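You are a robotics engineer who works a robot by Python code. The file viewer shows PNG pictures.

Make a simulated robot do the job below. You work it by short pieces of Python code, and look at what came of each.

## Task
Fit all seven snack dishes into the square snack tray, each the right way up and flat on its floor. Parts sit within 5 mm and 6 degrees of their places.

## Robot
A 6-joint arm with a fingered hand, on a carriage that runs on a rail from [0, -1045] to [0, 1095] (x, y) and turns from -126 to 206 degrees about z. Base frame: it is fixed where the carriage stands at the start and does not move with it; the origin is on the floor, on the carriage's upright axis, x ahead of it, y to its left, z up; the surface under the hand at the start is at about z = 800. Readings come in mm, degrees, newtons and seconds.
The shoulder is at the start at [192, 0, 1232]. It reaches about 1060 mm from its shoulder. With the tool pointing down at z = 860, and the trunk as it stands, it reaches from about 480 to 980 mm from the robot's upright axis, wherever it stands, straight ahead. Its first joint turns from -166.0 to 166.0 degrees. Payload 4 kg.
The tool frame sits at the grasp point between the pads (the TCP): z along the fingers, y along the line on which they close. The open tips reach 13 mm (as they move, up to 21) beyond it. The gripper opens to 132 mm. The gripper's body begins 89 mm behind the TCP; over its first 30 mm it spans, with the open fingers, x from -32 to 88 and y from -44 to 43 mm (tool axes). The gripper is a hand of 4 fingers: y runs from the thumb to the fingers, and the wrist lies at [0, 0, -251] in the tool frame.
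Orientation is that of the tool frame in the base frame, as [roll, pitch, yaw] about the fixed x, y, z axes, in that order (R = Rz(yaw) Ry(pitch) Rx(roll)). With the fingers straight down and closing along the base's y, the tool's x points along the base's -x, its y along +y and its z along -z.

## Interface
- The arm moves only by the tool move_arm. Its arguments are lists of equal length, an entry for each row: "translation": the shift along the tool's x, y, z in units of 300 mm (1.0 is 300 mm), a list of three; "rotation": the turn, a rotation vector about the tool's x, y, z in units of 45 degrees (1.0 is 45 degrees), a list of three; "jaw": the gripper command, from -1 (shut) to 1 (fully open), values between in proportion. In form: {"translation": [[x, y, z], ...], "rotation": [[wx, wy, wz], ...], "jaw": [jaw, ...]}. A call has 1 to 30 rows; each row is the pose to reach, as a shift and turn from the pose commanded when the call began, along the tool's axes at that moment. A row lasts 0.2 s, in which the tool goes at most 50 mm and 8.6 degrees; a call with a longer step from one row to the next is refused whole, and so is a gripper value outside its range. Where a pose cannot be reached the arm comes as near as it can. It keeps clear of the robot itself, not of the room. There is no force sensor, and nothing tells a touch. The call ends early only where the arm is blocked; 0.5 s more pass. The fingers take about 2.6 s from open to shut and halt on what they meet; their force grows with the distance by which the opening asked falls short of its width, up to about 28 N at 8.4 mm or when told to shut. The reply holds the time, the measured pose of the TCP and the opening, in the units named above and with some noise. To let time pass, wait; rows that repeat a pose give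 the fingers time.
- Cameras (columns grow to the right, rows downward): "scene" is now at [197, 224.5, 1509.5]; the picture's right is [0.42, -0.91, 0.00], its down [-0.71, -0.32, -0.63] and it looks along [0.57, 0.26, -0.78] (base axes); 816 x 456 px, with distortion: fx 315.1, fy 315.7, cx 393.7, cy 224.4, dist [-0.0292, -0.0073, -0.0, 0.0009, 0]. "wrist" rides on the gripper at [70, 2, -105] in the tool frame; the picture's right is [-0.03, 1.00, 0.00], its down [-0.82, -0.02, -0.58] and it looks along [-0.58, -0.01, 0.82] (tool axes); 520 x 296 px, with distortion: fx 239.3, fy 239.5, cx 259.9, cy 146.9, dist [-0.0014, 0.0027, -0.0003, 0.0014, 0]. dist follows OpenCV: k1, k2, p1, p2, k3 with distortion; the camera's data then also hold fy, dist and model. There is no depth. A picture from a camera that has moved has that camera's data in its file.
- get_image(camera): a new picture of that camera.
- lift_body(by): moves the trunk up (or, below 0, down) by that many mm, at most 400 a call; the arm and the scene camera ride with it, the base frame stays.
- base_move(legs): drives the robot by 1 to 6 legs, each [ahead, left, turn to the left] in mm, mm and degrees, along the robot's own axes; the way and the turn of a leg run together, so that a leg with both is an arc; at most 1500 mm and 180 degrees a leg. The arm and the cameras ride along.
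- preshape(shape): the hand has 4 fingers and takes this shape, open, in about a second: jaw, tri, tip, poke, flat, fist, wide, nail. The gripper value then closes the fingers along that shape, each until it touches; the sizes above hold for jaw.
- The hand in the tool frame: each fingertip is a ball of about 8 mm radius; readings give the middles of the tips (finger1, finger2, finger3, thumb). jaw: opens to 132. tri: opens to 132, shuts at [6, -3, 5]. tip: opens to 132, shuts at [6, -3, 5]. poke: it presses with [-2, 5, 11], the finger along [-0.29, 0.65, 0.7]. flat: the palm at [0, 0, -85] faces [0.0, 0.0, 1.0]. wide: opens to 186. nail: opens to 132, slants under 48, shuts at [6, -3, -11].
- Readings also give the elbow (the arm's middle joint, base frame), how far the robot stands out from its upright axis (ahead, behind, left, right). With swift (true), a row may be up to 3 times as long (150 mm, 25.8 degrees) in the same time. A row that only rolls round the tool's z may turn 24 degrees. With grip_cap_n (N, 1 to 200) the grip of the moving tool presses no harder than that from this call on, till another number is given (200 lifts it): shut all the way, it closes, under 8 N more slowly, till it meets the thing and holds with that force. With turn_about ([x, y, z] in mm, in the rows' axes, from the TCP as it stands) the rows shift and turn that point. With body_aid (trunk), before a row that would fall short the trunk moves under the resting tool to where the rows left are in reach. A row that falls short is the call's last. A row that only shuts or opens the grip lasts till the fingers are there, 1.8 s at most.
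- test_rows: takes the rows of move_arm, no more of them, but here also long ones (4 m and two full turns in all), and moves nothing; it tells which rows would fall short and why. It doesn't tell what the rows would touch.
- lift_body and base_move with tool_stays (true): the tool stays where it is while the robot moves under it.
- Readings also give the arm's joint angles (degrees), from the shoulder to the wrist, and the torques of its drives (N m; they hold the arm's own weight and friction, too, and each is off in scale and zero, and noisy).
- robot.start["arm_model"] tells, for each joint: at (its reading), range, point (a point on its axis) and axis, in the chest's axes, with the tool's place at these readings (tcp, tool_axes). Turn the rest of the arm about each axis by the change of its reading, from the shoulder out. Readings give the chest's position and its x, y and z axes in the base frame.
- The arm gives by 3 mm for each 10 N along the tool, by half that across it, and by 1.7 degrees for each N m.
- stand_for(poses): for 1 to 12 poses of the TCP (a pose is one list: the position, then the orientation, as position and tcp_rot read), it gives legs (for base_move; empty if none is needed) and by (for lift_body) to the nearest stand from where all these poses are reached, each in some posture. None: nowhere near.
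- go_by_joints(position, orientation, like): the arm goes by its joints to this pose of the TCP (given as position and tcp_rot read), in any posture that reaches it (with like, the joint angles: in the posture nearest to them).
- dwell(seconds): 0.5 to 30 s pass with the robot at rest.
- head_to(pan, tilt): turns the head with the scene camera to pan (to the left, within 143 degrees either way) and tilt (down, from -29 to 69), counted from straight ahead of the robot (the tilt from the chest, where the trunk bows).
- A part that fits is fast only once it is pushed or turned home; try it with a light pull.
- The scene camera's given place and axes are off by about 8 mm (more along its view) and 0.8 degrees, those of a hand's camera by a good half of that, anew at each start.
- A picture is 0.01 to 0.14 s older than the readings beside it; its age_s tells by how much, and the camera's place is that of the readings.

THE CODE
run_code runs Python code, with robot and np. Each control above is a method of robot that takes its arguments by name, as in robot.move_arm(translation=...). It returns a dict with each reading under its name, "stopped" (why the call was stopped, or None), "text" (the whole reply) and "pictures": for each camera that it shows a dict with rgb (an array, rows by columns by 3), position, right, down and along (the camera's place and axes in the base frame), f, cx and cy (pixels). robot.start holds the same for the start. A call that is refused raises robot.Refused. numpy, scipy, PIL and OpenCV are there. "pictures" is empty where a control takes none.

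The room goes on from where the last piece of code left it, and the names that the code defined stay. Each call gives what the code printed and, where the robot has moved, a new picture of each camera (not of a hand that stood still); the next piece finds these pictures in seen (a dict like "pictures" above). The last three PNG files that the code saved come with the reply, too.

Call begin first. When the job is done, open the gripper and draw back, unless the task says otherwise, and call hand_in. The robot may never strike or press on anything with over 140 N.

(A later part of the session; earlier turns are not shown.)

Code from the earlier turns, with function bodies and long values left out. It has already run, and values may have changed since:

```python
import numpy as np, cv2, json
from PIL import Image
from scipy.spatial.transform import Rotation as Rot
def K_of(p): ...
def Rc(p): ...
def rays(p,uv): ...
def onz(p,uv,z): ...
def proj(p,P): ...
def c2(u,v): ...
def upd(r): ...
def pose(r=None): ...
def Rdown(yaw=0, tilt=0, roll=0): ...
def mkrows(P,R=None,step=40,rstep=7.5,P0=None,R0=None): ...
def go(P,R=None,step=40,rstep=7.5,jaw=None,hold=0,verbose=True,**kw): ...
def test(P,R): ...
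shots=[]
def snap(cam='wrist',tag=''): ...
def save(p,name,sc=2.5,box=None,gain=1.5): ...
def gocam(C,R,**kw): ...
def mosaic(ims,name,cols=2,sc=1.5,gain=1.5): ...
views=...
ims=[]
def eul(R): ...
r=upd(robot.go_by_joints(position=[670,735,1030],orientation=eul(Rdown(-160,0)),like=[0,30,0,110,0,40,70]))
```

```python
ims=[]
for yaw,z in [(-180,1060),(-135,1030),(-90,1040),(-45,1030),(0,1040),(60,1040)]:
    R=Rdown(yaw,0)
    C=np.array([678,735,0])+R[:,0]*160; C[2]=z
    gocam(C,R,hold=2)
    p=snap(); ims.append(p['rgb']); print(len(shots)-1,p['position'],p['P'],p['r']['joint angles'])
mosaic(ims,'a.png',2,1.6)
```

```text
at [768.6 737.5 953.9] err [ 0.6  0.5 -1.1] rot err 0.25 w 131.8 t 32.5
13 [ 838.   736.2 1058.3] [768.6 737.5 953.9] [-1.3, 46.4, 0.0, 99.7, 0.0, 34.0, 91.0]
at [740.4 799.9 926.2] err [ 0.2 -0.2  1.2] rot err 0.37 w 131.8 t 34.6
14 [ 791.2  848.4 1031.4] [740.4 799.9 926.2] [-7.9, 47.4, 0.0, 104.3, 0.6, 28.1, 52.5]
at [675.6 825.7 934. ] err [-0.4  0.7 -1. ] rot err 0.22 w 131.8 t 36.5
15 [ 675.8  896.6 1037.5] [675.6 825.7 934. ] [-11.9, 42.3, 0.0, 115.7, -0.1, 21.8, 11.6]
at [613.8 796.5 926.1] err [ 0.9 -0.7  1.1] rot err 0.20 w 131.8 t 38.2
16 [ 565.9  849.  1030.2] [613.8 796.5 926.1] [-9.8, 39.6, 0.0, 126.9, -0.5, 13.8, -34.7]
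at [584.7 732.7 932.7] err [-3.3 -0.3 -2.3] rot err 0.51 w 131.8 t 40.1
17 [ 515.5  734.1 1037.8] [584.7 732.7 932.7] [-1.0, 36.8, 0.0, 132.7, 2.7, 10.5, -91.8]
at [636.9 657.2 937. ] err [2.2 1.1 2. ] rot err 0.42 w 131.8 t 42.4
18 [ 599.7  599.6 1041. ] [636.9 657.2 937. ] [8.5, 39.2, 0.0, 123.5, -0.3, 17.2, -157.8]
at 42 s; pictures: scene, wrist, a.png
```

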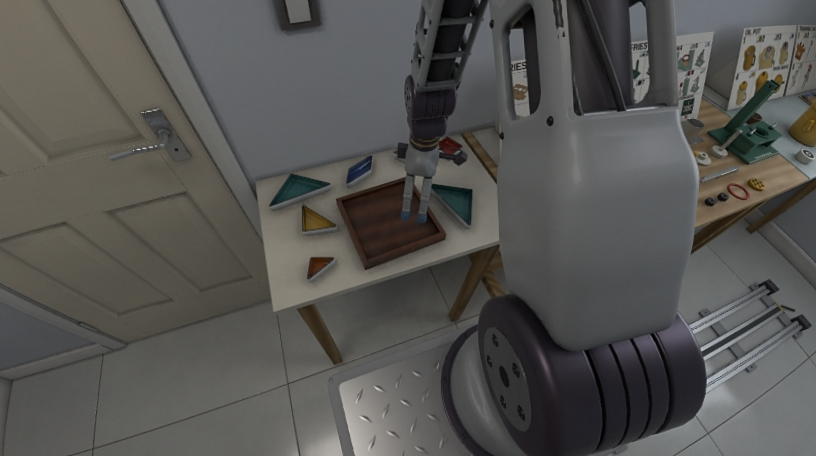

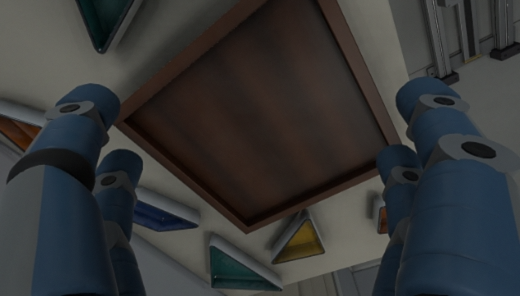

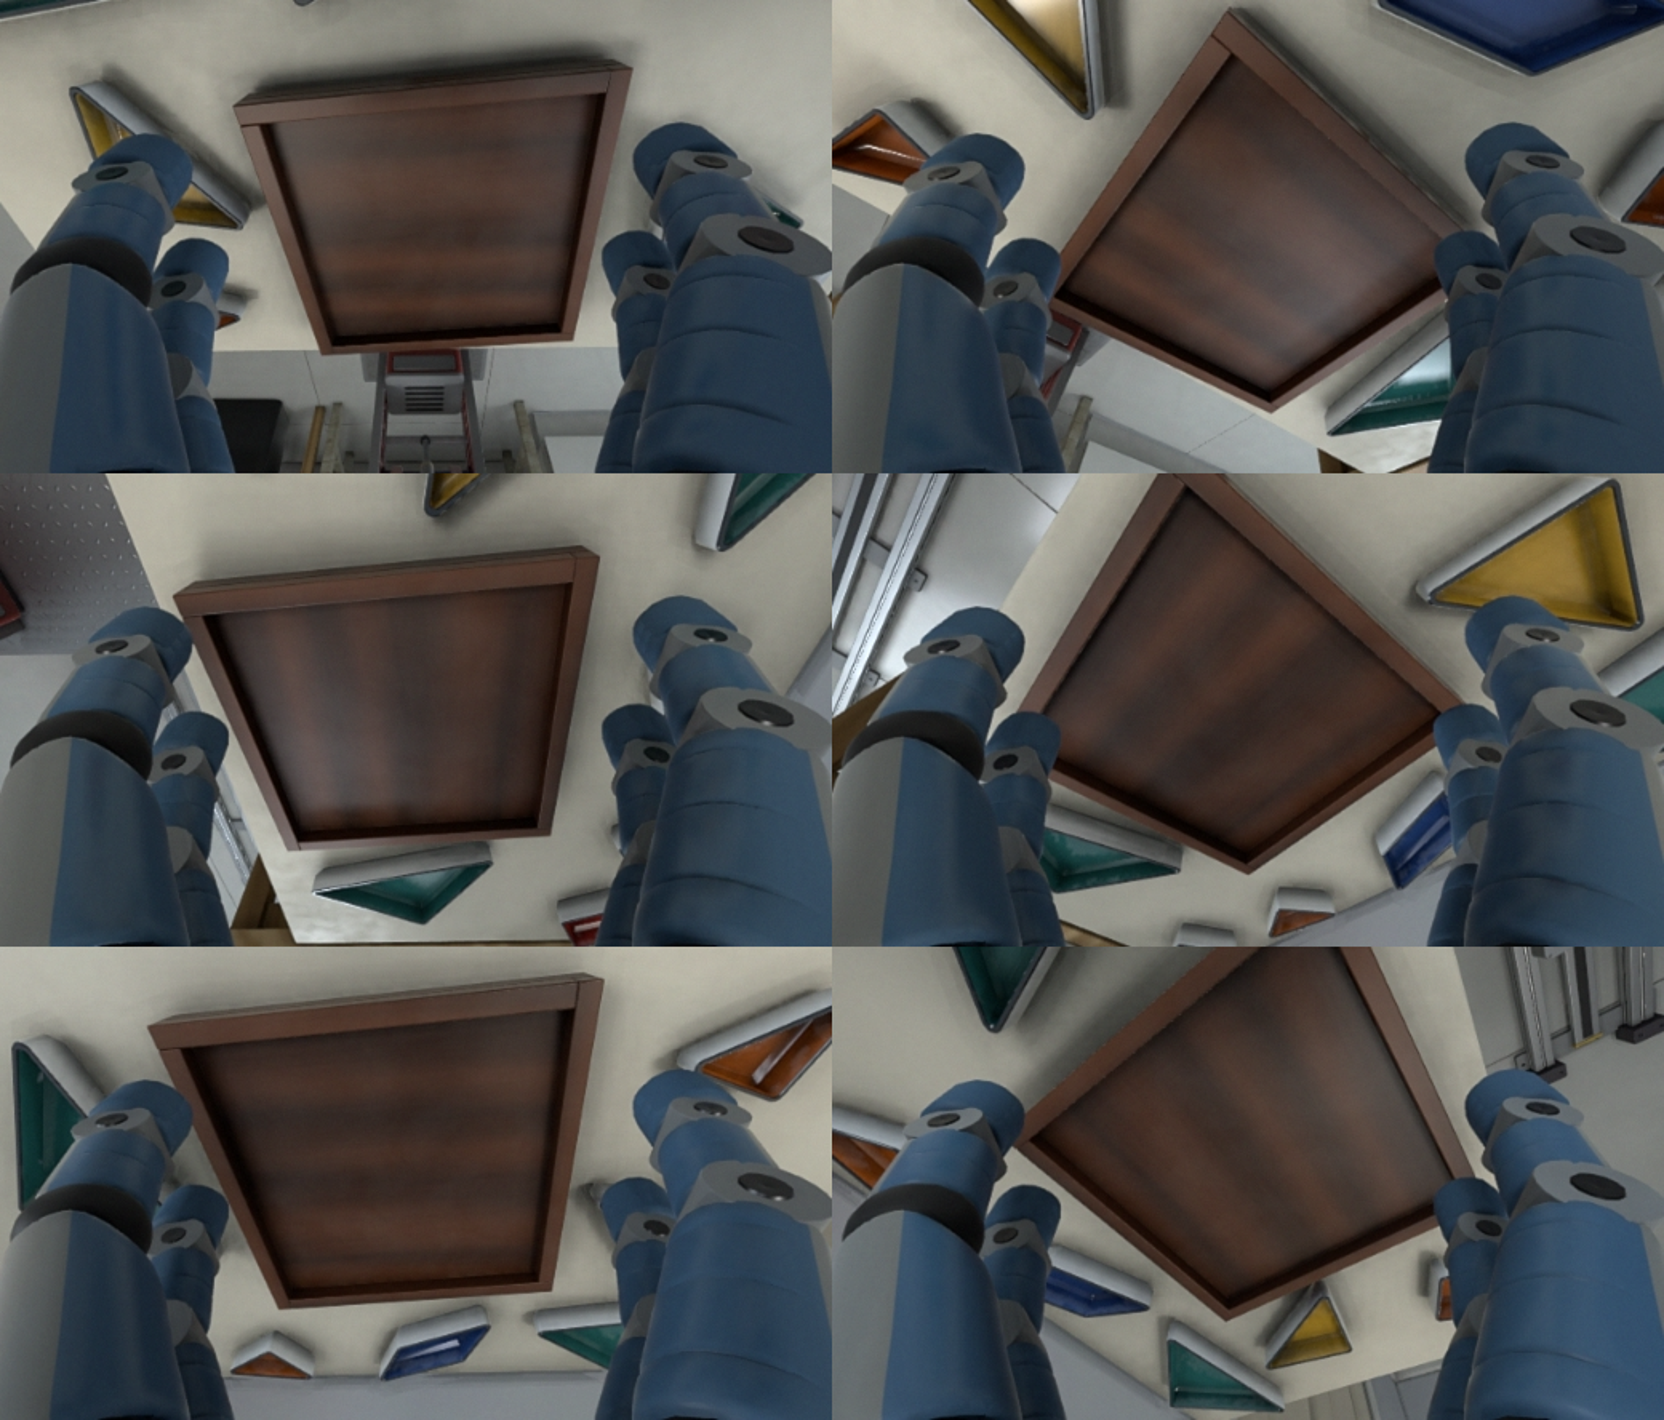

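```python
from scipy.optimize import least_squares
from scipy.ndimage import map_coordinates, gaussian_filter
# nominal camera in the tool frame from all shots
ts=[];Rs=[]
for p in shots:
    if p['cam']!='wrist': continue
    ts.append(p['R'].T@(np.array(p['position'])-p['P'])); Rs.append(p['R'].T@Rc(p))
ts=np.array(ts); print(ts.mean(0),ts.std(0))
Rm=Rot.from_matrix(np.array(Rs)); Rct0=Rm.mean().as_matrix(); print(np.degrees((Rm*Rm.mean().inv()).magnitude()).round(2))
tct0=ts.mean(0)
# finger mask for the open jaw
st=np.array([p['rgb'].astype(float) for p in shots])
med=np.median(st,0)
sd=np.median(np.abs(st-med).mean(-1),0)
fm=np.zeros((296,520),np.uint8)
cv2.fillPoly(fm,[np.array([(0,296),(0,180),(50,104),(70,84),(95,79),(120,92),(125,115),(112,144),(135,147),(146,165),(141,200),(136,245),(152,296)]),np.array([(520,296),(520,145),(495,135),(472,95),(435,72),(405,78),(390,97),(398,140),(380,145),(372,165),(380,205),(382,245),(366,296)])],1)
def camof(p,cal=None,d=None):
    cal=CAL if cal is None else cal
    P,R=p['P'],p['R']
    if d is not None:
        P=P+d[:3]; R=Rot.from_rotvec(np.radians(d[3:6])).as_matrix()@R
    Rk=R@Rct0@Rot.from_rotvec(np.radians(cal[3:6])).as_matrix()
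    q=dict(p); q['position']=P+R@(tct0+cal[:3]); q['right'],q['down'],q['along']=Rk.T
    return q
CAL=np.zeros(6)
def projf(p,P):
    c=(np.array(P,float).reshape(-1,3)-p['position'])@Rc(p)
    x=c[:,0]/c[:,2]; y=c[:,1]/c[:,2]; k1,k2,p1,p2,k3=p['dist']; r2=x*x+y*y
    f=1+k1*r2+k2*r2*r2
    return np.c_[p['f']*(x*f+2*p1*x*y+p2*(r2+2*x*x))+p['cx'],p['fy']*(y*f+p1*(r2+2*y*y)+2*p2*x*y)+p['cy']]
# tray corners picked by eye
cor={0:[(407,107),(823,65),(849,478),(454,512)]}
print(onz(camof(shots[0]),np.array(cor[0])/2.5,822))
c9=np.array([(236,571),(558,539),(577,852),(274,877)],float); c9[:,1]-=473.6
for z in (815,820,825,830):
    print(z,onz(camof(shots[0]),np.array(cor[0])/2.5-.3,z)[:,:2].ravel(),onz(camof(shots[9]),c9/1.6-.2,z)[:,:2].ravel())
v=shots[9]['rgb'].copy(); v[fm>0]//=2; save(v,'a.png',2)
```

```text
[  69.6    2.  -104.5] [1.1 1.1 0.7]
[0.3 0.1 0.1 0.1 0.  0.1 0.1 0.1 0.1 0.2 0.1 0.1 0.1 0.1 0.1 0.2 0.1 0.1 0.1]
[[559.2 594.5 822. ]
 [543.3 826.9 822. ]
 [776.1 843.1 822. ]
 [792.8 609.1 822. ]]
815 [556.3 591.3 540.2 828.4 777.6 844.9 794.7 606.1] [534.9 829.1 776.3 846.5 794.7 606.2 551.4 587.6]
820 [558.1 593.3 542.1 827.  776.2 843.3 793.  607.9] [537.3 827.7 774.5 844.8 792.7 608.6 553.5 590.3]
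825 [559.8 595.3 544.1 825.7 774.8 841.8 791.4 609.7] [539.7 826.4 772.8 843.2 790.6 611.  555.6 593.1]
830 [561.5 597.3 546.  824.3 773.4 840.2 789.7 611.5] [542.  825.  771.1 841.5 788.6 613.5 557.6 595.8]
at 42 s; pictures: a.png
```

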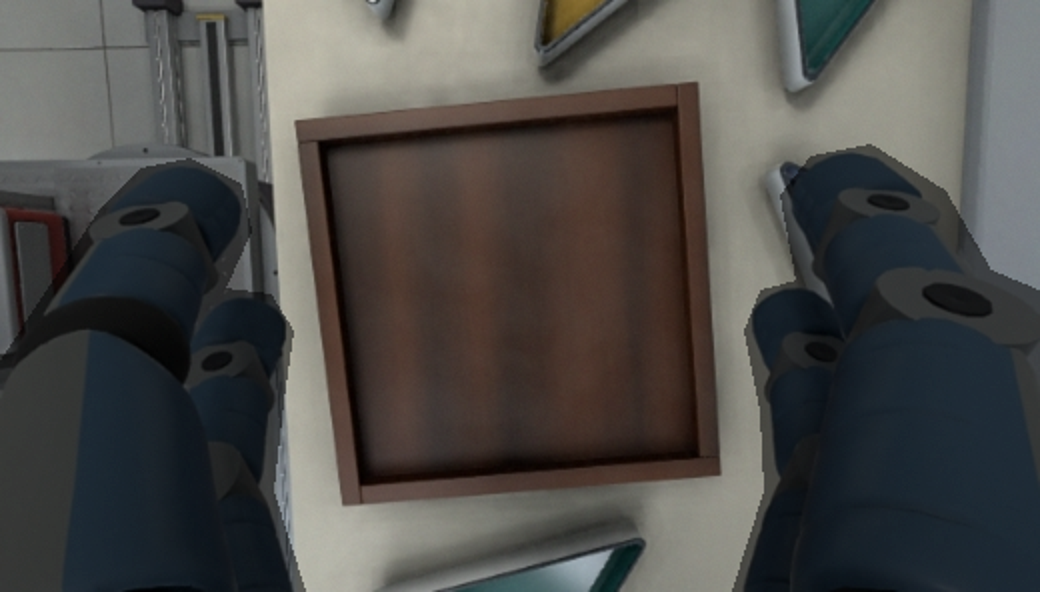

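```python
np.set_printoptions(precision=2,suppress=True,linewidth=150)
for i in range(4):
    p=robot.get_image(camera='wrist')['pictures']['wrist']; print(p['position'],p['along']*100,p['age_s'])
for i in range(4):
    r=upd(robot.dwell(seconds=0.5)); print(r['position'],r['tcp_rot'],r['joint angles'],r['clock'])
    p=robot.get_image(camera='wrist')['pictures']['wrist']; P,R=pose(); print('   ',p['position'],R.T@(p['position']-P))
for i in range(3):
    r=upd(robot.move_arm(translation=[[0,0,0]],rotation=[[0,0,0]],jaw=[1])); print(r['position'],r['tcp_rot'],r['joint angles'],r['clock'],list(r['pictures']))
    if 'wrist' in r['pictures']:
        p=r['pictures']['wrist']; P,R=pose(); print('   ',p['position'],R.T@(p['position']-P))
```

```text
[ 599.7  599.6 1041. ] [ 30.68  49.   -81.6 ] 0.024
[ 599.7  599.6 1041. ] [ 30.68  49.   -81.6 ] 0.024
[ 599.7  599.6 1041. ] [ 30.68  49.   -81.6 ] 0.024
[ 599.7  599.6 1041. ] [ 30.68  49.   -81.6 ] 0.024
[636.9, 657.3, 937.1] [-179.9, 0.1, -120.4] [8.5, 39.1, 0.0, 123.6, -0.4, 17.1, -157.6] 42.9
    [ 599.6  599.8 1041.1] [  68.29    2.89 -104.12]
[636.9, 657.3, 937.1] [-179.8, -0.1, -120.5] [8.5, 39.1, 0.0, 123.6, -0.4, 17.1, -157.6] 43.4
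    [ 599.5  599.8 1041.1] [  68.71    2.68 -103.89]
[636.9, 657.3, 937.1] [-179.8, -0.1, -120.5] [8.5, 39.1, 0.0, 123.6, -0.4, 17.1, -157.6] 43.9
    [ 599.5  599.8 1041.1] [  68.71    2.68 -103.89]
[636.9, 657.3, 937.1] [-179.8, -0.1, -120.5] [8.5, 39.1, 0.0, 123.6, -0.4, 17.1, -157.6] 44.5
    [ 599.5  599.8 1041.1] [  68.71    2.68 -103.89]
[636.9, 657.3, 937.1] [-179.8, -0.1, -120.5] [8.5, 39.1, 0.0, 123.6, -0.4, 17.1, -157.6] 44.7 []
[636.9, 657.3, 937.1] [-179.8, -0.1, -120.5] [8.5, 39.1, 0.0, 123.6, -0.4, 17.1, -157.6] 45.0 []
[636.9, 657.3, 937.1] [-179.8, -0.1, -120.5] [8.5, 39.1, 0.0, 123.6, -0.4, 17.1, -157.6] 45.3 []
at 45 s; pictures: scene, wrist
```

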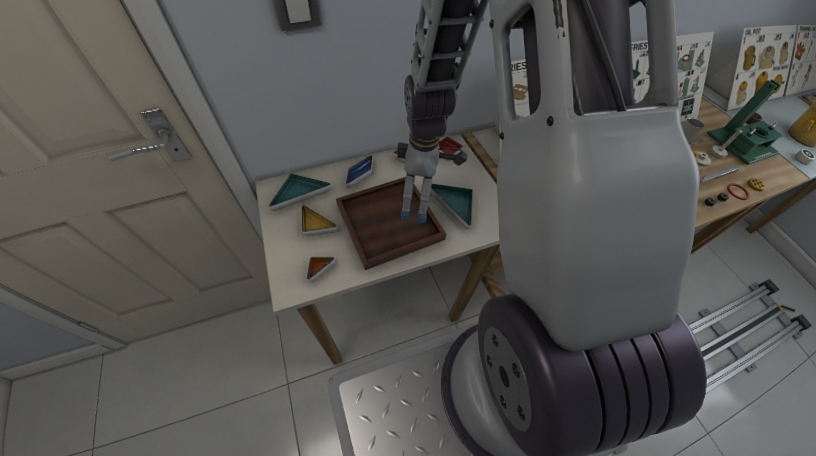

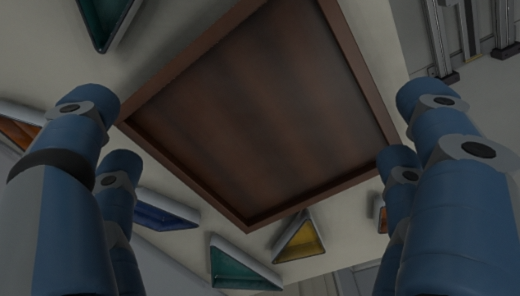

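```python
def camof(p,cal=None,d=None):
    cal=CAL if cal is None else cal
    R0=Rc(p); u,_,vt=np.linalg.svd(R0); R0=u@vt
    Rt=R0@Rct0.T
    pos=np.array(p['position'],float)+Rt@cal[:3]
    Rk=R0@Rot.from_rotvec(np.radians(cal[3:6])).as_matrix()
    if d is not None:
        pos=pos+d[:3]; Rk=Rot.from_rotvec(np.radians(d[3:6])).as_matrix()@Rk
    q=dict(p); q['position']=pos; q['right'],q['down'],q['along']=Rk.T
    return q
def rot2(a): a=np.radians(a); return np.array([[np.cos(a),-np.sin(a)],[np.sin(a),np.cos(a)]])
def chan(p):
    if 'g' not in p: p['g']=gaussian_filter(p['rgb'].astype(float).mean(-1),0.6)
    return p['g']
def edge_search(img,uv,nrm,rng,sign,mask=None,thr=2.0):
    # sign=+1: brighter along nrm
    t=np.arange(-rng,rng+.01,.25)
    pts=uv[:,None,:]+t[None,:,None]*nrm[:,None,:]
    f=lambda o: map_coordinates(img,[pts[...,1]+o*nrm[:,None,1],pts[...,0]+o*nrm[:,None,0]],order=1,mode='nearest')
    g=(f(.6)-f(-.6))/1.2
    g=g*sign if sign is not None else np.abs(g)
    k=g.argmax(1); i=np.arange(len(uv)); ok=(k>0)&(k<len(t)-1)&(g[i,k]>thr)
    w=np.clip(g-0.6*g[i,k][:,None],0,None)*(np.abs(t[None]-t[k][:,None])<=1.5)
    off=(w*t).sum(1)/(w.sum(1)+1e-9)
    out=uv+off[:,None]*nrm
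    H,W=img.shape
    ok&=(out[:,0]>3)&(out[:,0]<W-4)&(out[:,1]>3)&(out[:,1]<H-4)
    if mask is not None:
        for o in (uv,out): ok&=mask[np.clip(o[:,1].round().astype(int),0,H-1),np.clip(o[:,0].round().astype(int),0,W-1)]==0
    return out,ok
# T: cx,cy,ang,So,Si,ztop,ztable
def tray_pts(T,side,t,kind):
    n=rot2(T[2]+90*side)@np.array([1.,0]); e=np.array([-n[1],n[0]])
    S=T[4] if kind=='i' else T[3]; z=T[6] if kind=='b' else T[5]
    xy=T[:2]+n*S/2+np.outer(t,e)*S/2
    return np.c_[xy,np.full(len(t),z)],n,e
def tray_obs(p,q,T,rng,mask):
    obs=[]; t=np.linspace(-.85,.85,24)
    for side in range(4):
        P,n,e=tray_pts(T,side,t,'o')
        dist=(q['position'][:2]-P[0,:2])@n
        kinds=['o'] if dist<-3 else (['b'] if dist>15 else [])
        if dist<-60: kinds.append('i')
        for kind in kinds:
            P,n,e=tray_pts(T,side,t,kind)
            uv=projf(q,P); tg=projf(q,P+np.r_[e,0])-uv; tg/=np.linalg.norm(tg,axis=1)[:,None]
            nr=np.c_[-tg[:,1],tg[:,0]]; nr*=np.sign(((projf(q,P+np.r_[n,0])-uv)*nr).sum(1))[:,None]
            o,ok=edge_search(chan(p),uv,nr,rng if kind!='i' else min(rng,3),1,mask,thr=2 if kind!='i' else 1)
            if ok.sum()>3: obs.append((side,kind,t[ok],o[ok],nr[ok]))
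    return obs
T=np.array([667,718.,4,233,210,822,800]); CAL=np.zeros(6)
use=[p for p in shots if p['cam']=='wrist']
for it,rng in enumerate([8,6,4,2.5,2]):
    O=[tray_obs(p,camof(p),T,rng,fm) for p in use]
    def res(x,per=False):
        out=[]
        for p,ob in zip(use,O):
            q=camof(p,x[7:13]); rr=[np.zeros(0)]
            for side,kind,t,o,nr in ob:
                if kind=='i' and it<2: continue
                P,_,_=tray_pts(x[:7],side,t,kind); rr.append(((projf(q,P)-o)*nr).sum(1)*(0.3 if kind=='b' else 1))
            out.append(np.concatenate(rr))
        return out if per else np.concatenate(out+[x[7:10]/20,x[10:13]/2,[(x[4]-210)/50]])
    f=least_squares(res,np.r_[T,CAL],loss='soft_l1',f_scale=.4)
    T=f.x[:7]; CAL=f.x[7:]; print(T,CAL,np.median(np.abs(f.fun)),np.sqrt(np.mean(f.fun**2)))
print([round(float(np.sqrt(np.mean(r**2))),2) for r in res(f.x,True) if len(r)])
```

```text
[666.78 721.78   3.94 228.02 210.   827.99 799.66] [-2.82  0.22  3.45  0.52  0.37  0.02] 0.4802947528081261 3.669959291910746
[666.69 722.27   3.92 228.28 210.   828.31 803.43] [-3.15  0.95  3.42  0.56  0.26  0.  ] 0.2891490531665154 1.3629162523863498
[666.63 722.17   4.   228.09 204.71 828.99 804.73] [-3.34  0.91  2.84  0.62  0.26 -0.04] 0.254097364339265 0.5187063379171797
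[666.6  722.12   4.07 228.1  204.41 828.9  805.89] [-3.67  1.18  2.71  0.69  0.21 -0.11] 0.27699301222719785 0.4797841692040547
[666.61 722.12   4.08 228.05 204.37 828.88 805.82] [-3.71  1.15  2.77  0.69  0.22 -0.13] 0.2769507241057765 0.4678067287960546
[0.33, 0.23, 0.66, 0.46, 0.59, 0.56, 0.97, 0.61, 0.25, 0.56, 0.24, 0.14, 0.28, 0.47, 0.78, 0.47, 0.56, 0.57, 0.23]
at 45 s; pictures: none, as the robot has not moved
```

```python
N=len(use)
def res2(x,per=False):
    out=[]
    D=x[14:].reshape(N,6)
    for p,ob,d in zip(use,O,D):
        q=camof(p,x[7:13],d); rr=[np.zeros(0)]
        for side,kind,t,o,nr in ob:
            P,_,_=tray_pts(x[:7],side,t,kind); rr.append((((projf(q,P)-o)*nr).sum(1)+(x[13] if kind=='o' else 0))*(0.15 if kind=='b' else 1)/0.5)
        out.append(np.concatenate(rr))
    return out if per else np.concatenate(out+[x[7:10]/5,x[10:13]/.5,[x[13]/.3],(D/np.array([.6,.6,.6,.1,.1,.1])).ravel()])
f=least_squares(res2,np.r_[T,CAL,0,np.zeros(6*N)],loss='soft_l1',f_scale=1.5)
print(f.x[:7],f.x[7:14]); D=f.x[14:].reshape(N,6)
for p,d,r_ in zip(use,D,res2(f.x,True)):
    dn=p['P']+p['R']@np.array([70,2,-105.])-np.array(p['position'])
    print(d,'rms %.2f'%(np.sqrt(np.mean(r_**2))*.5),dn)
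cov=np.linalg.inv(f.jac.T@f.jac); print(np.sqrt(np.diag(cov))[:14])
T=f.x[:7]; CAL=f.x[7:13]
def overlay(q,polys,name=None,sc=3,box=None,gain=1.6,closed=True,cols=None):
    im=np.clip(q['rgb'].astype(float)*gain,0,255).astype(np.uint8)
    x0,y0=0,0
    if box: im=im[box[1]:box[3],box[0]:box[2]]; x0,y0=box[:2]
    im=cv2.resize(im,None,fx=sc,fy=sc,interpolation=cv2.INTER_CUBIC)
    for i,P in enumerate(polys):
        uv=(projf(q,P)-[x0,y0]+.5)*sc-.5
        cv2.polylines(im,[np.clip(uv*16,-1e6,1e6).round().astype(np.int32)],closed,cols[i] if cols else (255,255,0),1,cv2.LINE_AA,4)
    if name: Image.fromarray(im).save(name)
    return im
def sq(T,S,z): return np.c_[T[:2]+np.array([[1,1],[-1,1],[-1,-1],[1,-1]])*S/2@rot2(T[2]).T,np.full(4,z)]
overlay(camof(use[17],d=D[17]),[sq(T,T[3],T[5]),sq(T,T[4],T[5]),sq(T,T[3],T[6])],'a.png')
```

```text
[666.64 722.07   4.01 227.9  203.91 829.89 806.74] [-3.29  1.    2.51  0.59  0.23 -0.07 -0.11]
[-0.35  0.1   0.52 -0.    0.07 -0.02] rms 0.11 [-0.2  -1.62  0.74]
[-0.15 -0.14  0.36 -0.01  0.02  0.02] rms 0.12 [-0.48 -0.4   2.06]
[ 0.31  0.14 -0.28  0.01 -0.04 -0.02] rms 0.07 [0.2  1.02 0.87]
[ 0.14 -0.18 -0.04 -0.02 -0.02 -0.03] rms 0.11 [-0.5   0.85  0.03]
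[-0.36  0.2   0.16  0.02  0.05  0.01] rms 0.23 [-1.5   0.13  0.68]
[-0.09  0.03 -0.02 -0.    0.01  0.12] rms 0.46 [-1.   -2.42  1.96]
[ 0.45  0.19 -0.44  0.05 -0.04  0.04] rms 0.12 [-0.16 -1.18 -0.19]
[-0.41 -0.62  0.07 -0.09  0.03 -0.01] rms 0.11 [-0.6  -1.91 -0.07]
[ 0.16 -0.06 -0.04  0.01 -0.01 -0.02] rms 0.12 [ 1.17 -0.67  0.03]
[-0.28 -0.4  -1.06 -0.    0.   -0.05] rms 0.13 [-0.05 -2.21 -0.25]
[-0.01 -0.3  -0.43 -0.   -0.07 -0.02] rms 0.12 [ 0.51 -0.11 -0.1 ]
[ 0.04 -0.03  0.02 -0.02 -0.03 -0.06] rms 0.12 [ 1.31 -1.87  0.8 ]
[ 0.36 -0.12 -0.32  0.   -0.02 -0.03] rms 0.14 [ 1.65 -1.34  0.12]
[ 0.03  0.27  0.31  0.01  0.07 -0.  ] rms 0.15 [ 0.79 -0.27  0.48]
[-0.13  1.26  0.09  0.09  0.06 -0.09] rms 0.11 [ 0.02 -1.11  0.16]
[ 0.41 -0.46  0.39 -0.04 -0.03  0.01] rms 0.14 [ 1.37 -0.89  1.5 ]
[-0.41  0.11  0.21 -0.1   0.06  0.07] rms 0.17 [ 0.08 -1.33  0.89]
[ 0.45  0.5   0.06  0.01 -0.07  0.08] rms 0.13 [-0.62 -0.32  0.04]
[-0.11 -0.09  0.11 -0.01  0.02 -0.01] rms 0.12 [-0.2  -1.83  0.87]
[0.23 0.23 0.1  0.63 0.52 0.88 1.92 0.44 0.32 0.97 0.05 0.06 0.09 0.1 ]
at 45 s; pictures: a.png
```

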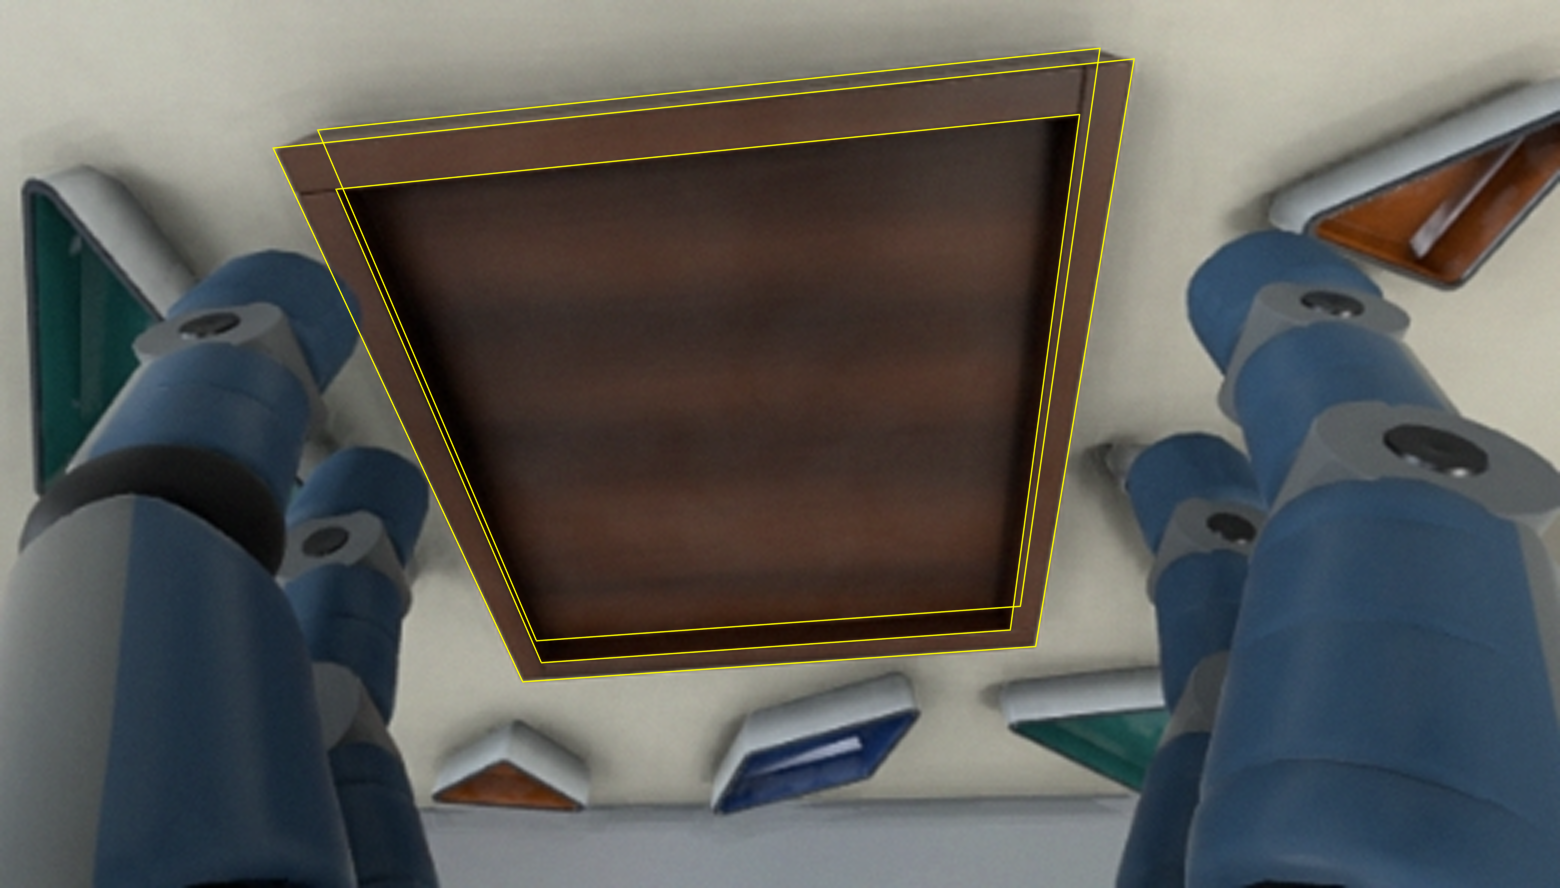

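```python
go([690,722,980],Rdown(0,0))
r=upd(robot.lift_body(by=-200,tool_stays=True)); print(r['text'])
r=upd(robot.head_to(pan=-20,tilt=42))
```

```text
at [688.6 722.3 979.5] err [-1.4  0.3 -0.5] rot err 0.44 w 131.8 t 47.4
clock: 51.0
position: [688.6, 721.8, 978.7]
tcp_rot: [-179.8, 0.0, -179.7]
width: 131.8
shape: jaw
fingertips: [[18.2, 74.7, 4.7], [-17.6, 73.7, 5.4], [-17.9, -73.8, 4.9], [17.4, -73.1, 5.1]]
joint angles: [0.3, 5.4, 0.0, 126.4, -0.3, 48.2, -90.4]
joint torques: [0.34, -11.0, 0.12, -8.25, -0.13, 0.11, -0.02]
elbow: [377.7, 726.9, 1452.1]
trunk travel left (down, up): [-346.0, 282.0]
robot x, y, heading: [0.3, 725.2, 0.0]
stands out: [737.0, 300.0, 601.0, 2000.0]
chest position: [301.4, 724.9, 1031.9]
chest axes: [[1.0, -0.0006, 0.0], [0.0006, 1.0, 0.0], [0.0, 0.0, 1.0]]
head pan, tilt: [-20.0, 55.0]
at 52 s; pictures: scene, wrist
```

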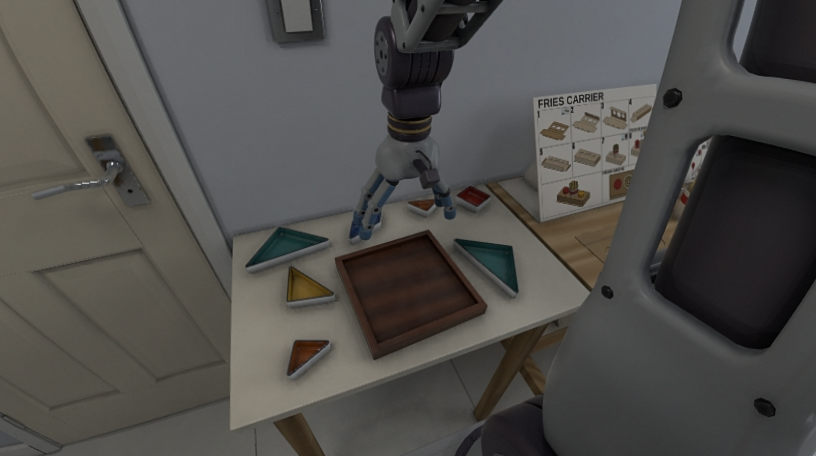

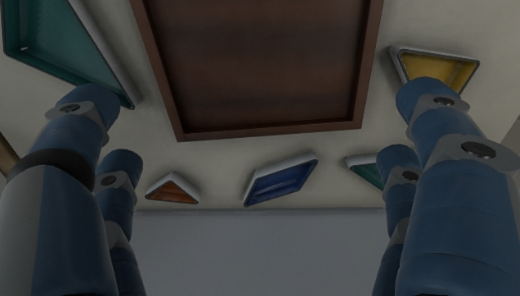

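```python
init={'GA':(2,[(1193,19),(1097,203),(1275,297)]),'RS':(3,[(331,684),(249,727),(302,798),(384,760)]),'OA':(3,[(528,717),(455,765),(570,780)]),
'BP':(4,[(1342,660),(1213,712),(1186,787),(1303,742)]),'GB':(5,[(281,1161),(568,1113),(440,1260)]),'OB':(6,[(1318,980),(1200,1047),(1293,1077)]),'YM':(6,[(1161,1184),(1302,1201),(1277,1331)])}
V0={}
def ccw(V):
    a=np.sum(V[:,0]*np.roll(V[:,1],-1)-V[:,1]*np.roll(V[:,0],-1)); return V if a>0 else V[::-1]
for k,(i,uv) in init.items():
    uv=np.array(uv,float)-[832*((i-1)%2),473.6*((i-1)//2)]
    V=ccw(onz(camof(shots[i]),uv/1.6-.2,828)[:,:2]); V0[k]=V
    print(k,V.ravel(),np.linalg.norm(V-np.roll(V,-1,0),axis=1))
ims=[]
for k,yaw in [('OB',0),('YM',0),('GB',0),('BP',0),('OA',0),('RS',0),('GA',0)]:
    c=V0[k].mean(0); R=Rdown(yaw,12 if c[0]<750 else 0)
    zc=1000 if k[0]!='G' else 1020
    look=R@Rct0[:,2]; C=np.r_[c,825]-look*((zc-825)/-look[2])+np.array([25,0,0])
    gocam(C,R,hold=2); p=snap(tag=k); ims.append(p['rgb'])
mosaic(ims,'a.png',2,1.6)
```

```text
GA [568.93 528.1  680.53 462.22 744.42 576.  ] [129.6  130.49 181.91]
RS [826.88 462.71 856.59 403.7  915.9  430.97 884.32 493.41] [66.06 65.27 69.98 65.13]
OA [852.89 590.81 889.4  543.21 903.64 625.72] [59.99 83.73 61.6 ]
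BP [817.63 797.73 851.5  715.24 911.31 691.9  875.68 775.68] [89.17 64.2  91.04 62.09]
GB [ 911.68  945.47  805.48 1022.31  832.74  843.35] [131.09 181.03 129.08]
OB [555.65 964.35 594.46 889.6  614.43 948.21] [84.23 61.92 60.96]
YM [781.69 935.52 693.92 953.2  680.88 861.37] [ 89.53  92.75 125.14]
at [584.1 932.6 883.7] err [-0.5  -2.14  0.96] rot err 0.52 w 131.8 t 54.2
at [714.2 917.1 883.7] err [-1.06 -0.28  0.96] rot err 0.34 w 131.8 t 55.7
at [809.2 938.4 914.6] err [ 2.09 -0.01 -0.4 ] rot err 0.28 w 131.8 t 56.9
at [834.7 746.  892.1] err [-0.62 -0.16 -2.9 ] rot err 0.20 w 131.8 t 58.3
at [853.4 587.6 895.2] err [ 0.14 -0.    0.2 ] rot err 0.62 w 131.8 t 59.7
at [844.7 450.6 894.5] err [ 2.49  1.88 -0.5 ] rot err 0.22 w 131.8 t 60.9
at [650.3 524.2 905.2] err [-2.16  1.1   2.46] rot err 0.36 w 131.8 t 62.7
at 63 s; pictures: scene, wrist, a.png
```

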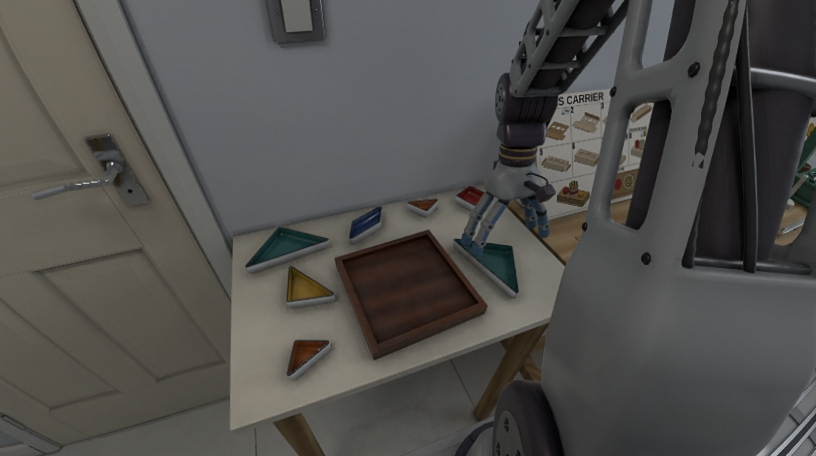

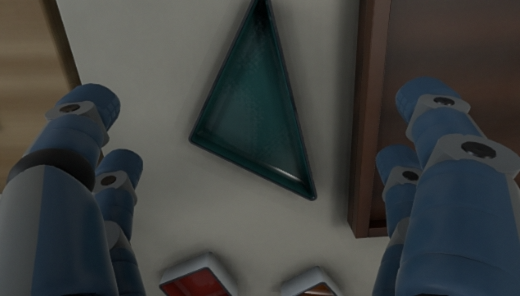

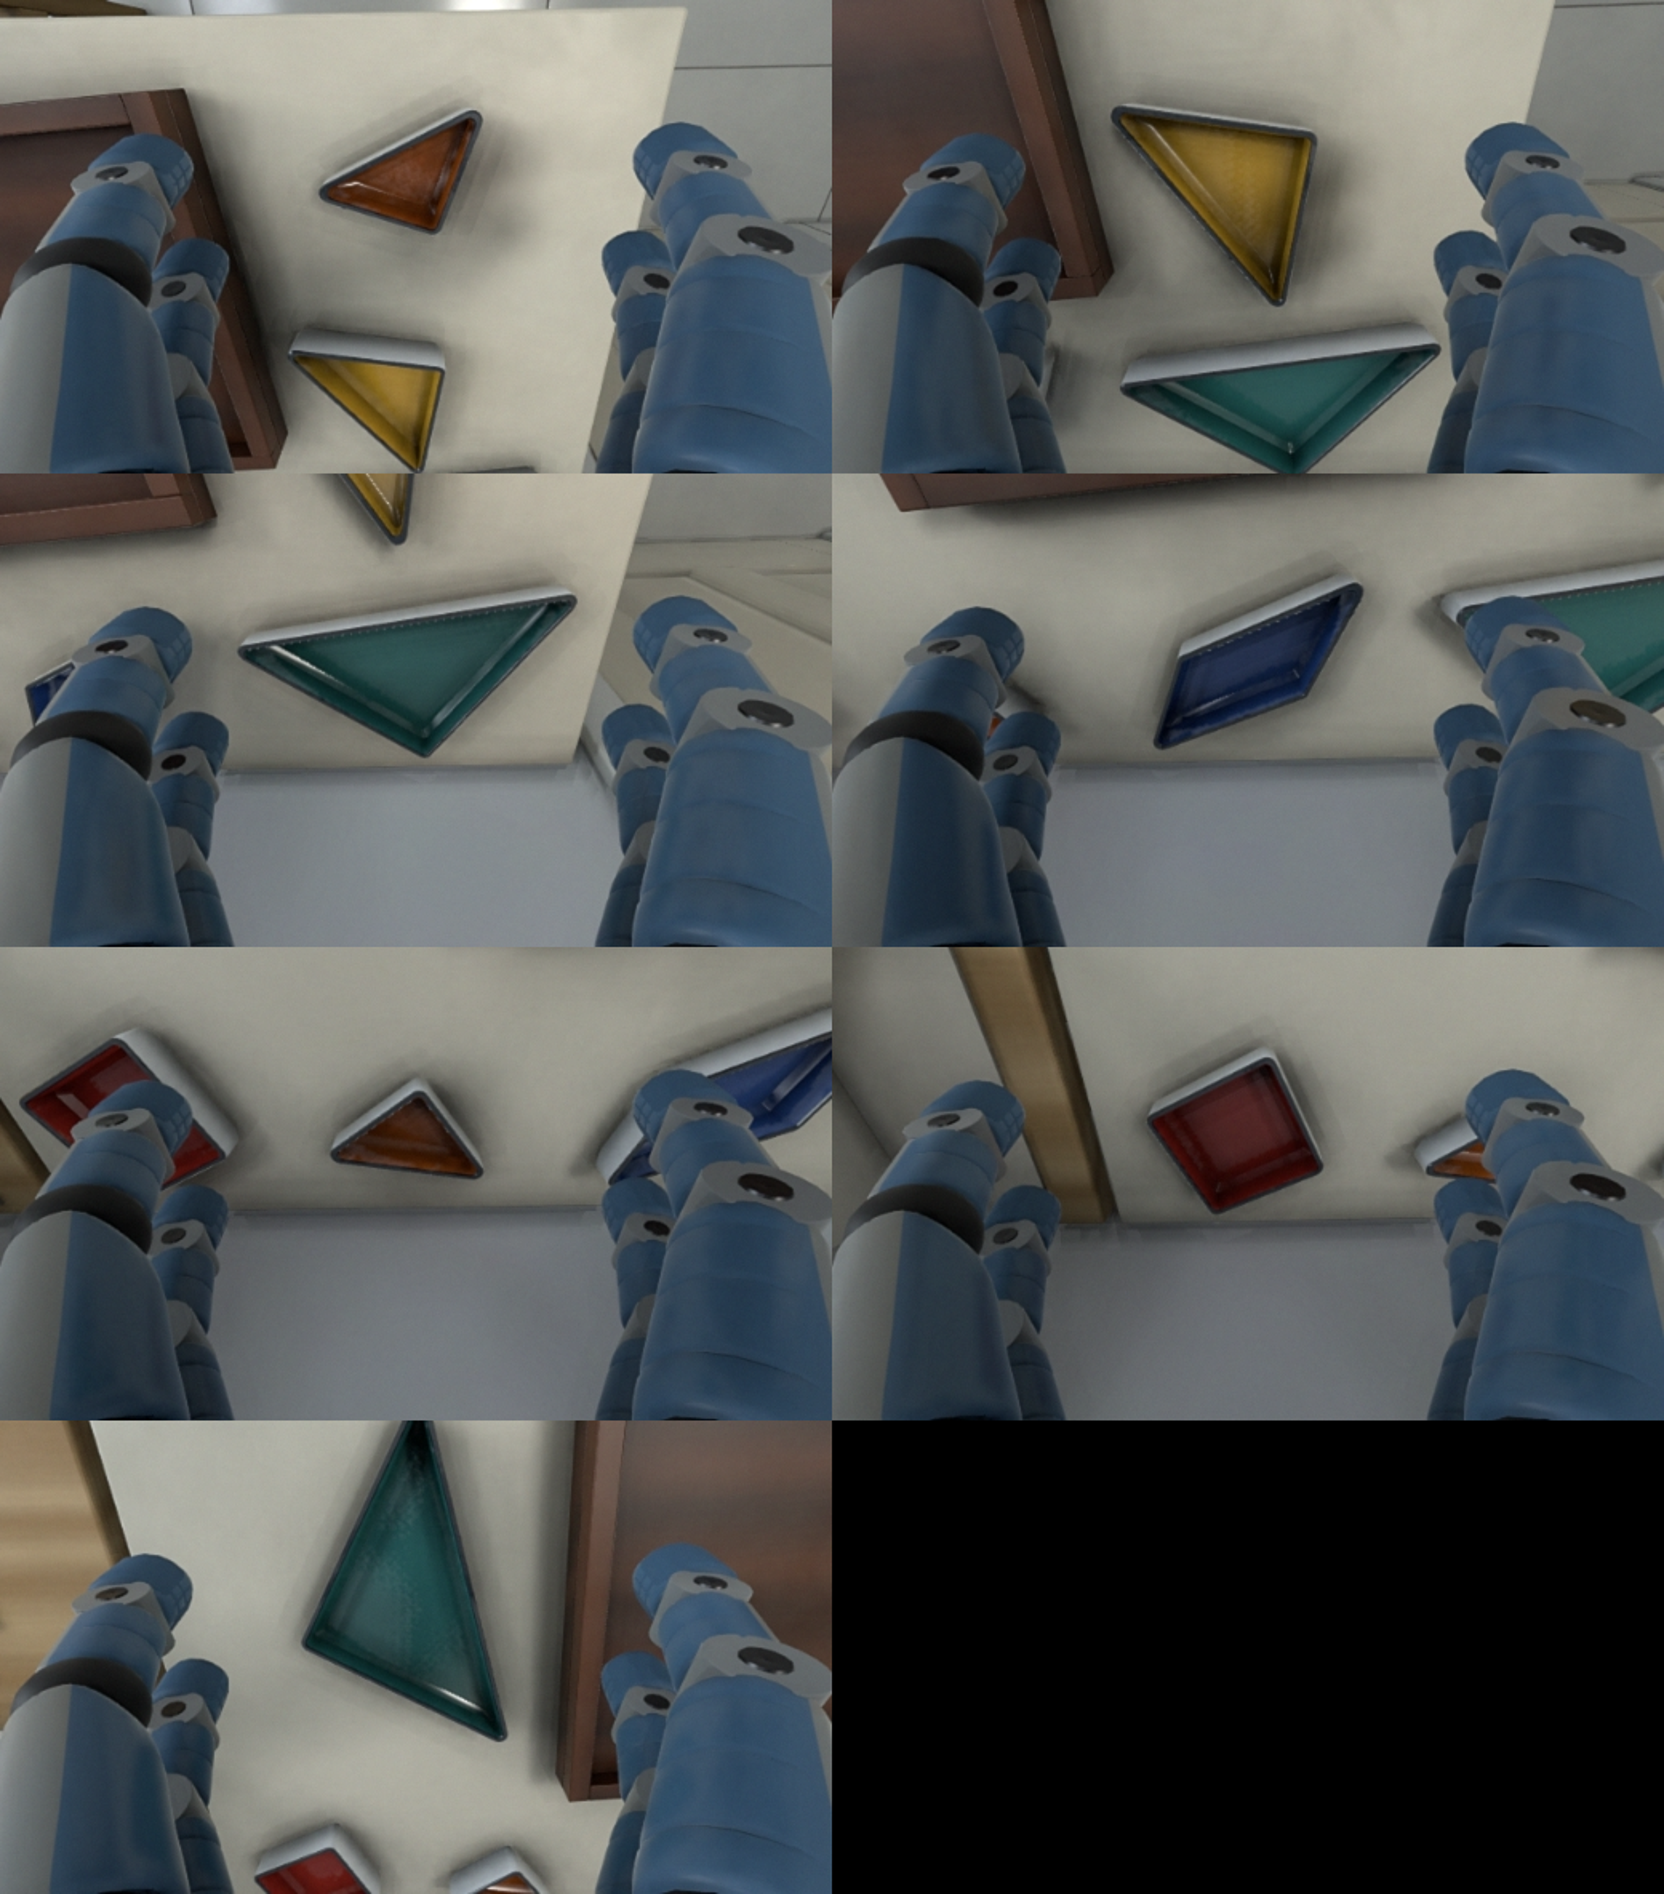

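```python
S0=200.
def base_shape(k,S=S0):
    u=S/4
    if k[0]=='G': V=[(-2,0),(2,0),(0,2)]
    elif k[0]=='Y': V=[(-2**.5,0),(2**.5,0),(0,2**.5)]
    elif k[0]=='O': V=[(-1,0),(1,0),(0,1)]
    elif k[0]=='R': h=2**-.5; V=[(-h,-h),(h,-h),(h,h),(-h,h)]
    elif k=='BP': V=[(-1.5,-.5),(.5,-.5),(1.5,.5),(-.5,.5)]
    elif k=='BQ': V=[(-.5,-.5),(1.5,-.5),(.5,.5),(-1.5,.5)]
    V=np.array(V,float)*u; return V-V.mean(0)
def inset(V,g):
    E=np.roll(V,-1,0)-V; E/=np.linalg.norm(E,axis=1)[:,None]; Nn=np.c_[E[:,1],-E[:,0]]
    d=(Nn*V).sum(1)-g
    return np.array([np.linalg.solve(np.array([Nn[i-1],Nn[i]]),[d[i-1],d[i]]) for i in range(len(V))])
def place(V,x): return V@rot2(x[2]).T+np.array(x[:2])
def rounded(V,r):
    W=inset(V,r); E=np.roll(V,-1,0)-V; a=np.arctan2(-E[:,0],E[:,1]); out=[]
    for i in range(len(V)):
        a0=a[i-1]; a1=a0+(a[i]-a0)%(2*np.pi)
        t=np.linspace(a0,a1,7); out.append(W[i]+r*np.c_[np.cos(t),np.sin(t)])
    return np.vstack(out)
def z3(V,z): return np.c_[V,np.full(len(V),z)]
def initpose(k,V):
    B=base_shape(k); best=None
    for sft in range(len(V)):
        W=np.roll(V,sft,0); c=W.mean(0); H=B.T@(W-c); a=np.degrees(np.arctan2(H[0,1]-H[1,0],H[0,0]+H[1,1]))
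        e=np.abs(place(B*.92,[*c,a])-W).mean()
        if best is None or e<best[0]: best=(e,np.r_[c,a])
    return best
print(initpose('BP',V0['BP']),initpose('BQ',V0['BP']))
def edge_samples(V,margin=9,sp=3.):
    out=[]
    for i in range(len(V)):
        L=np.linalg.norm(V[(i+1)%len(V)]-V[i]); n=max(4,int((L-2*margin)/sp))
        out+= [(i,t) for t in np.linspace(margin/L,1-margin/L,n)]
    return np.array([o[0] for o in out]),np.array([o[1] for o in out])
def epts(V,i,t): return V[i]*(1-t)[:,None]+V[(i+1)%len(V)]*t[:,None]
def rim_obs(q,V,z,rng,mask,thr=3):
    i,t=edge_samples(V); P=z3(epts(V,i,t),z)
    E=np.roll(V,-1,0)-V; E/=np.linalg.norm(E,axis=1)[:,None]; e=E[i]; n=np.c_[e[:,1],-e[:,0]]
    dep=(P-q['position'])@q['along']
    if dep.min()<30: return None
    uv=projf(q,P); tg=projf(q,P+z3(e,0))-uv; tg/=np.linalg.norm(tg,axis=1)[:,None]
    nr=np.c_[-tg[:,1],tg[:,0]]; nr*=np.sign(((projf(q,P+z3(n,0))-uv)*nr).sum(1))[:,None]
    o,ok=edge_search(chan(q),uv,nr,rng,1,mask,thr=thr)
    ok&=np.linalg.norm(P-q['position'],axis=1)<340
    if ok.sum()<6: return None
    return i[ok],t[ok],o[ok],nr[ok]
cams=[camof(p,d=D[i] if i<len(D) else None) for i,p in enumerate(shots)]
for q in cams: chan(q)
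DP={}
for k in V0:
    B=base_shape(k); x=np.r_[initpose(k,V0[k])[1],1.0,828]
    for rng in (5,3.5,2.5,2):
        V=place(inset(B,x[3]),x); OB=[(q,rim_obs(q,V,x[4],rng,fm)) for q in cams]; OB=[o for o in OB if o[1] is not None]
        def rs(x):
            V=place(inset(B,x[3]),x)
            return np.concatenate([((projf(q,z3(epts(V,i,t),x[4]))-o)*nr).sum(1) for q,(i,t,o,nr) in OB])
        f=least_squares(rs,x,loss='soft_l1',f_scale=.4); x=f.x
    DP[k]=x; print(k,x,len(OB),np.median(np.abs(f.fun)).round(2))
ims=[]
for q in cams[19:26]:
    k=q['tag']; x=DP[k]; V=rounded(place(inset(base_shape(k),x[3]),x),4.5)
    c=projf(q,[[x[0],x[1],825]])[0]; b=[int(np.clip(c[0]-110,0,300)),int(np.clip(c[1]-75,0,146))]; b+= [b[0]+220,b[1]+150]
    ims.append(overlay(q,[z3(V,x[4]),z3(V,805)],box=b,sc=3))
mosaic(ims,'a.png',3,1,1)
```

```text
(np.float64(0.9198511027964145), array([864.03, 745.14, -66.9 ])) (np.float64(12.486433429774209), array([864.03, 745.14, 158.31]))
GA [ 663.16  523.06 -165.23    1.18  826.13] 9 0.22
RS [871.35 448.09 115.73   1.66 828.89] 5 0.43
OA [883.83 586.07  80.56   1.31 827.19] 7 0.26
BP [865.43 746.12 -67.24   1.84 826.04] 11 0.36
GB [848.58 935.75 -82.08   1.6  830.05] 12 0.34
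OB [585.76 933.51 -64.23   0.6  825.49] 5 0.33
YM [721.69 913.91  36.27   1.25 826.26] 16 0.32
at 63 s; pictures: a.png
```

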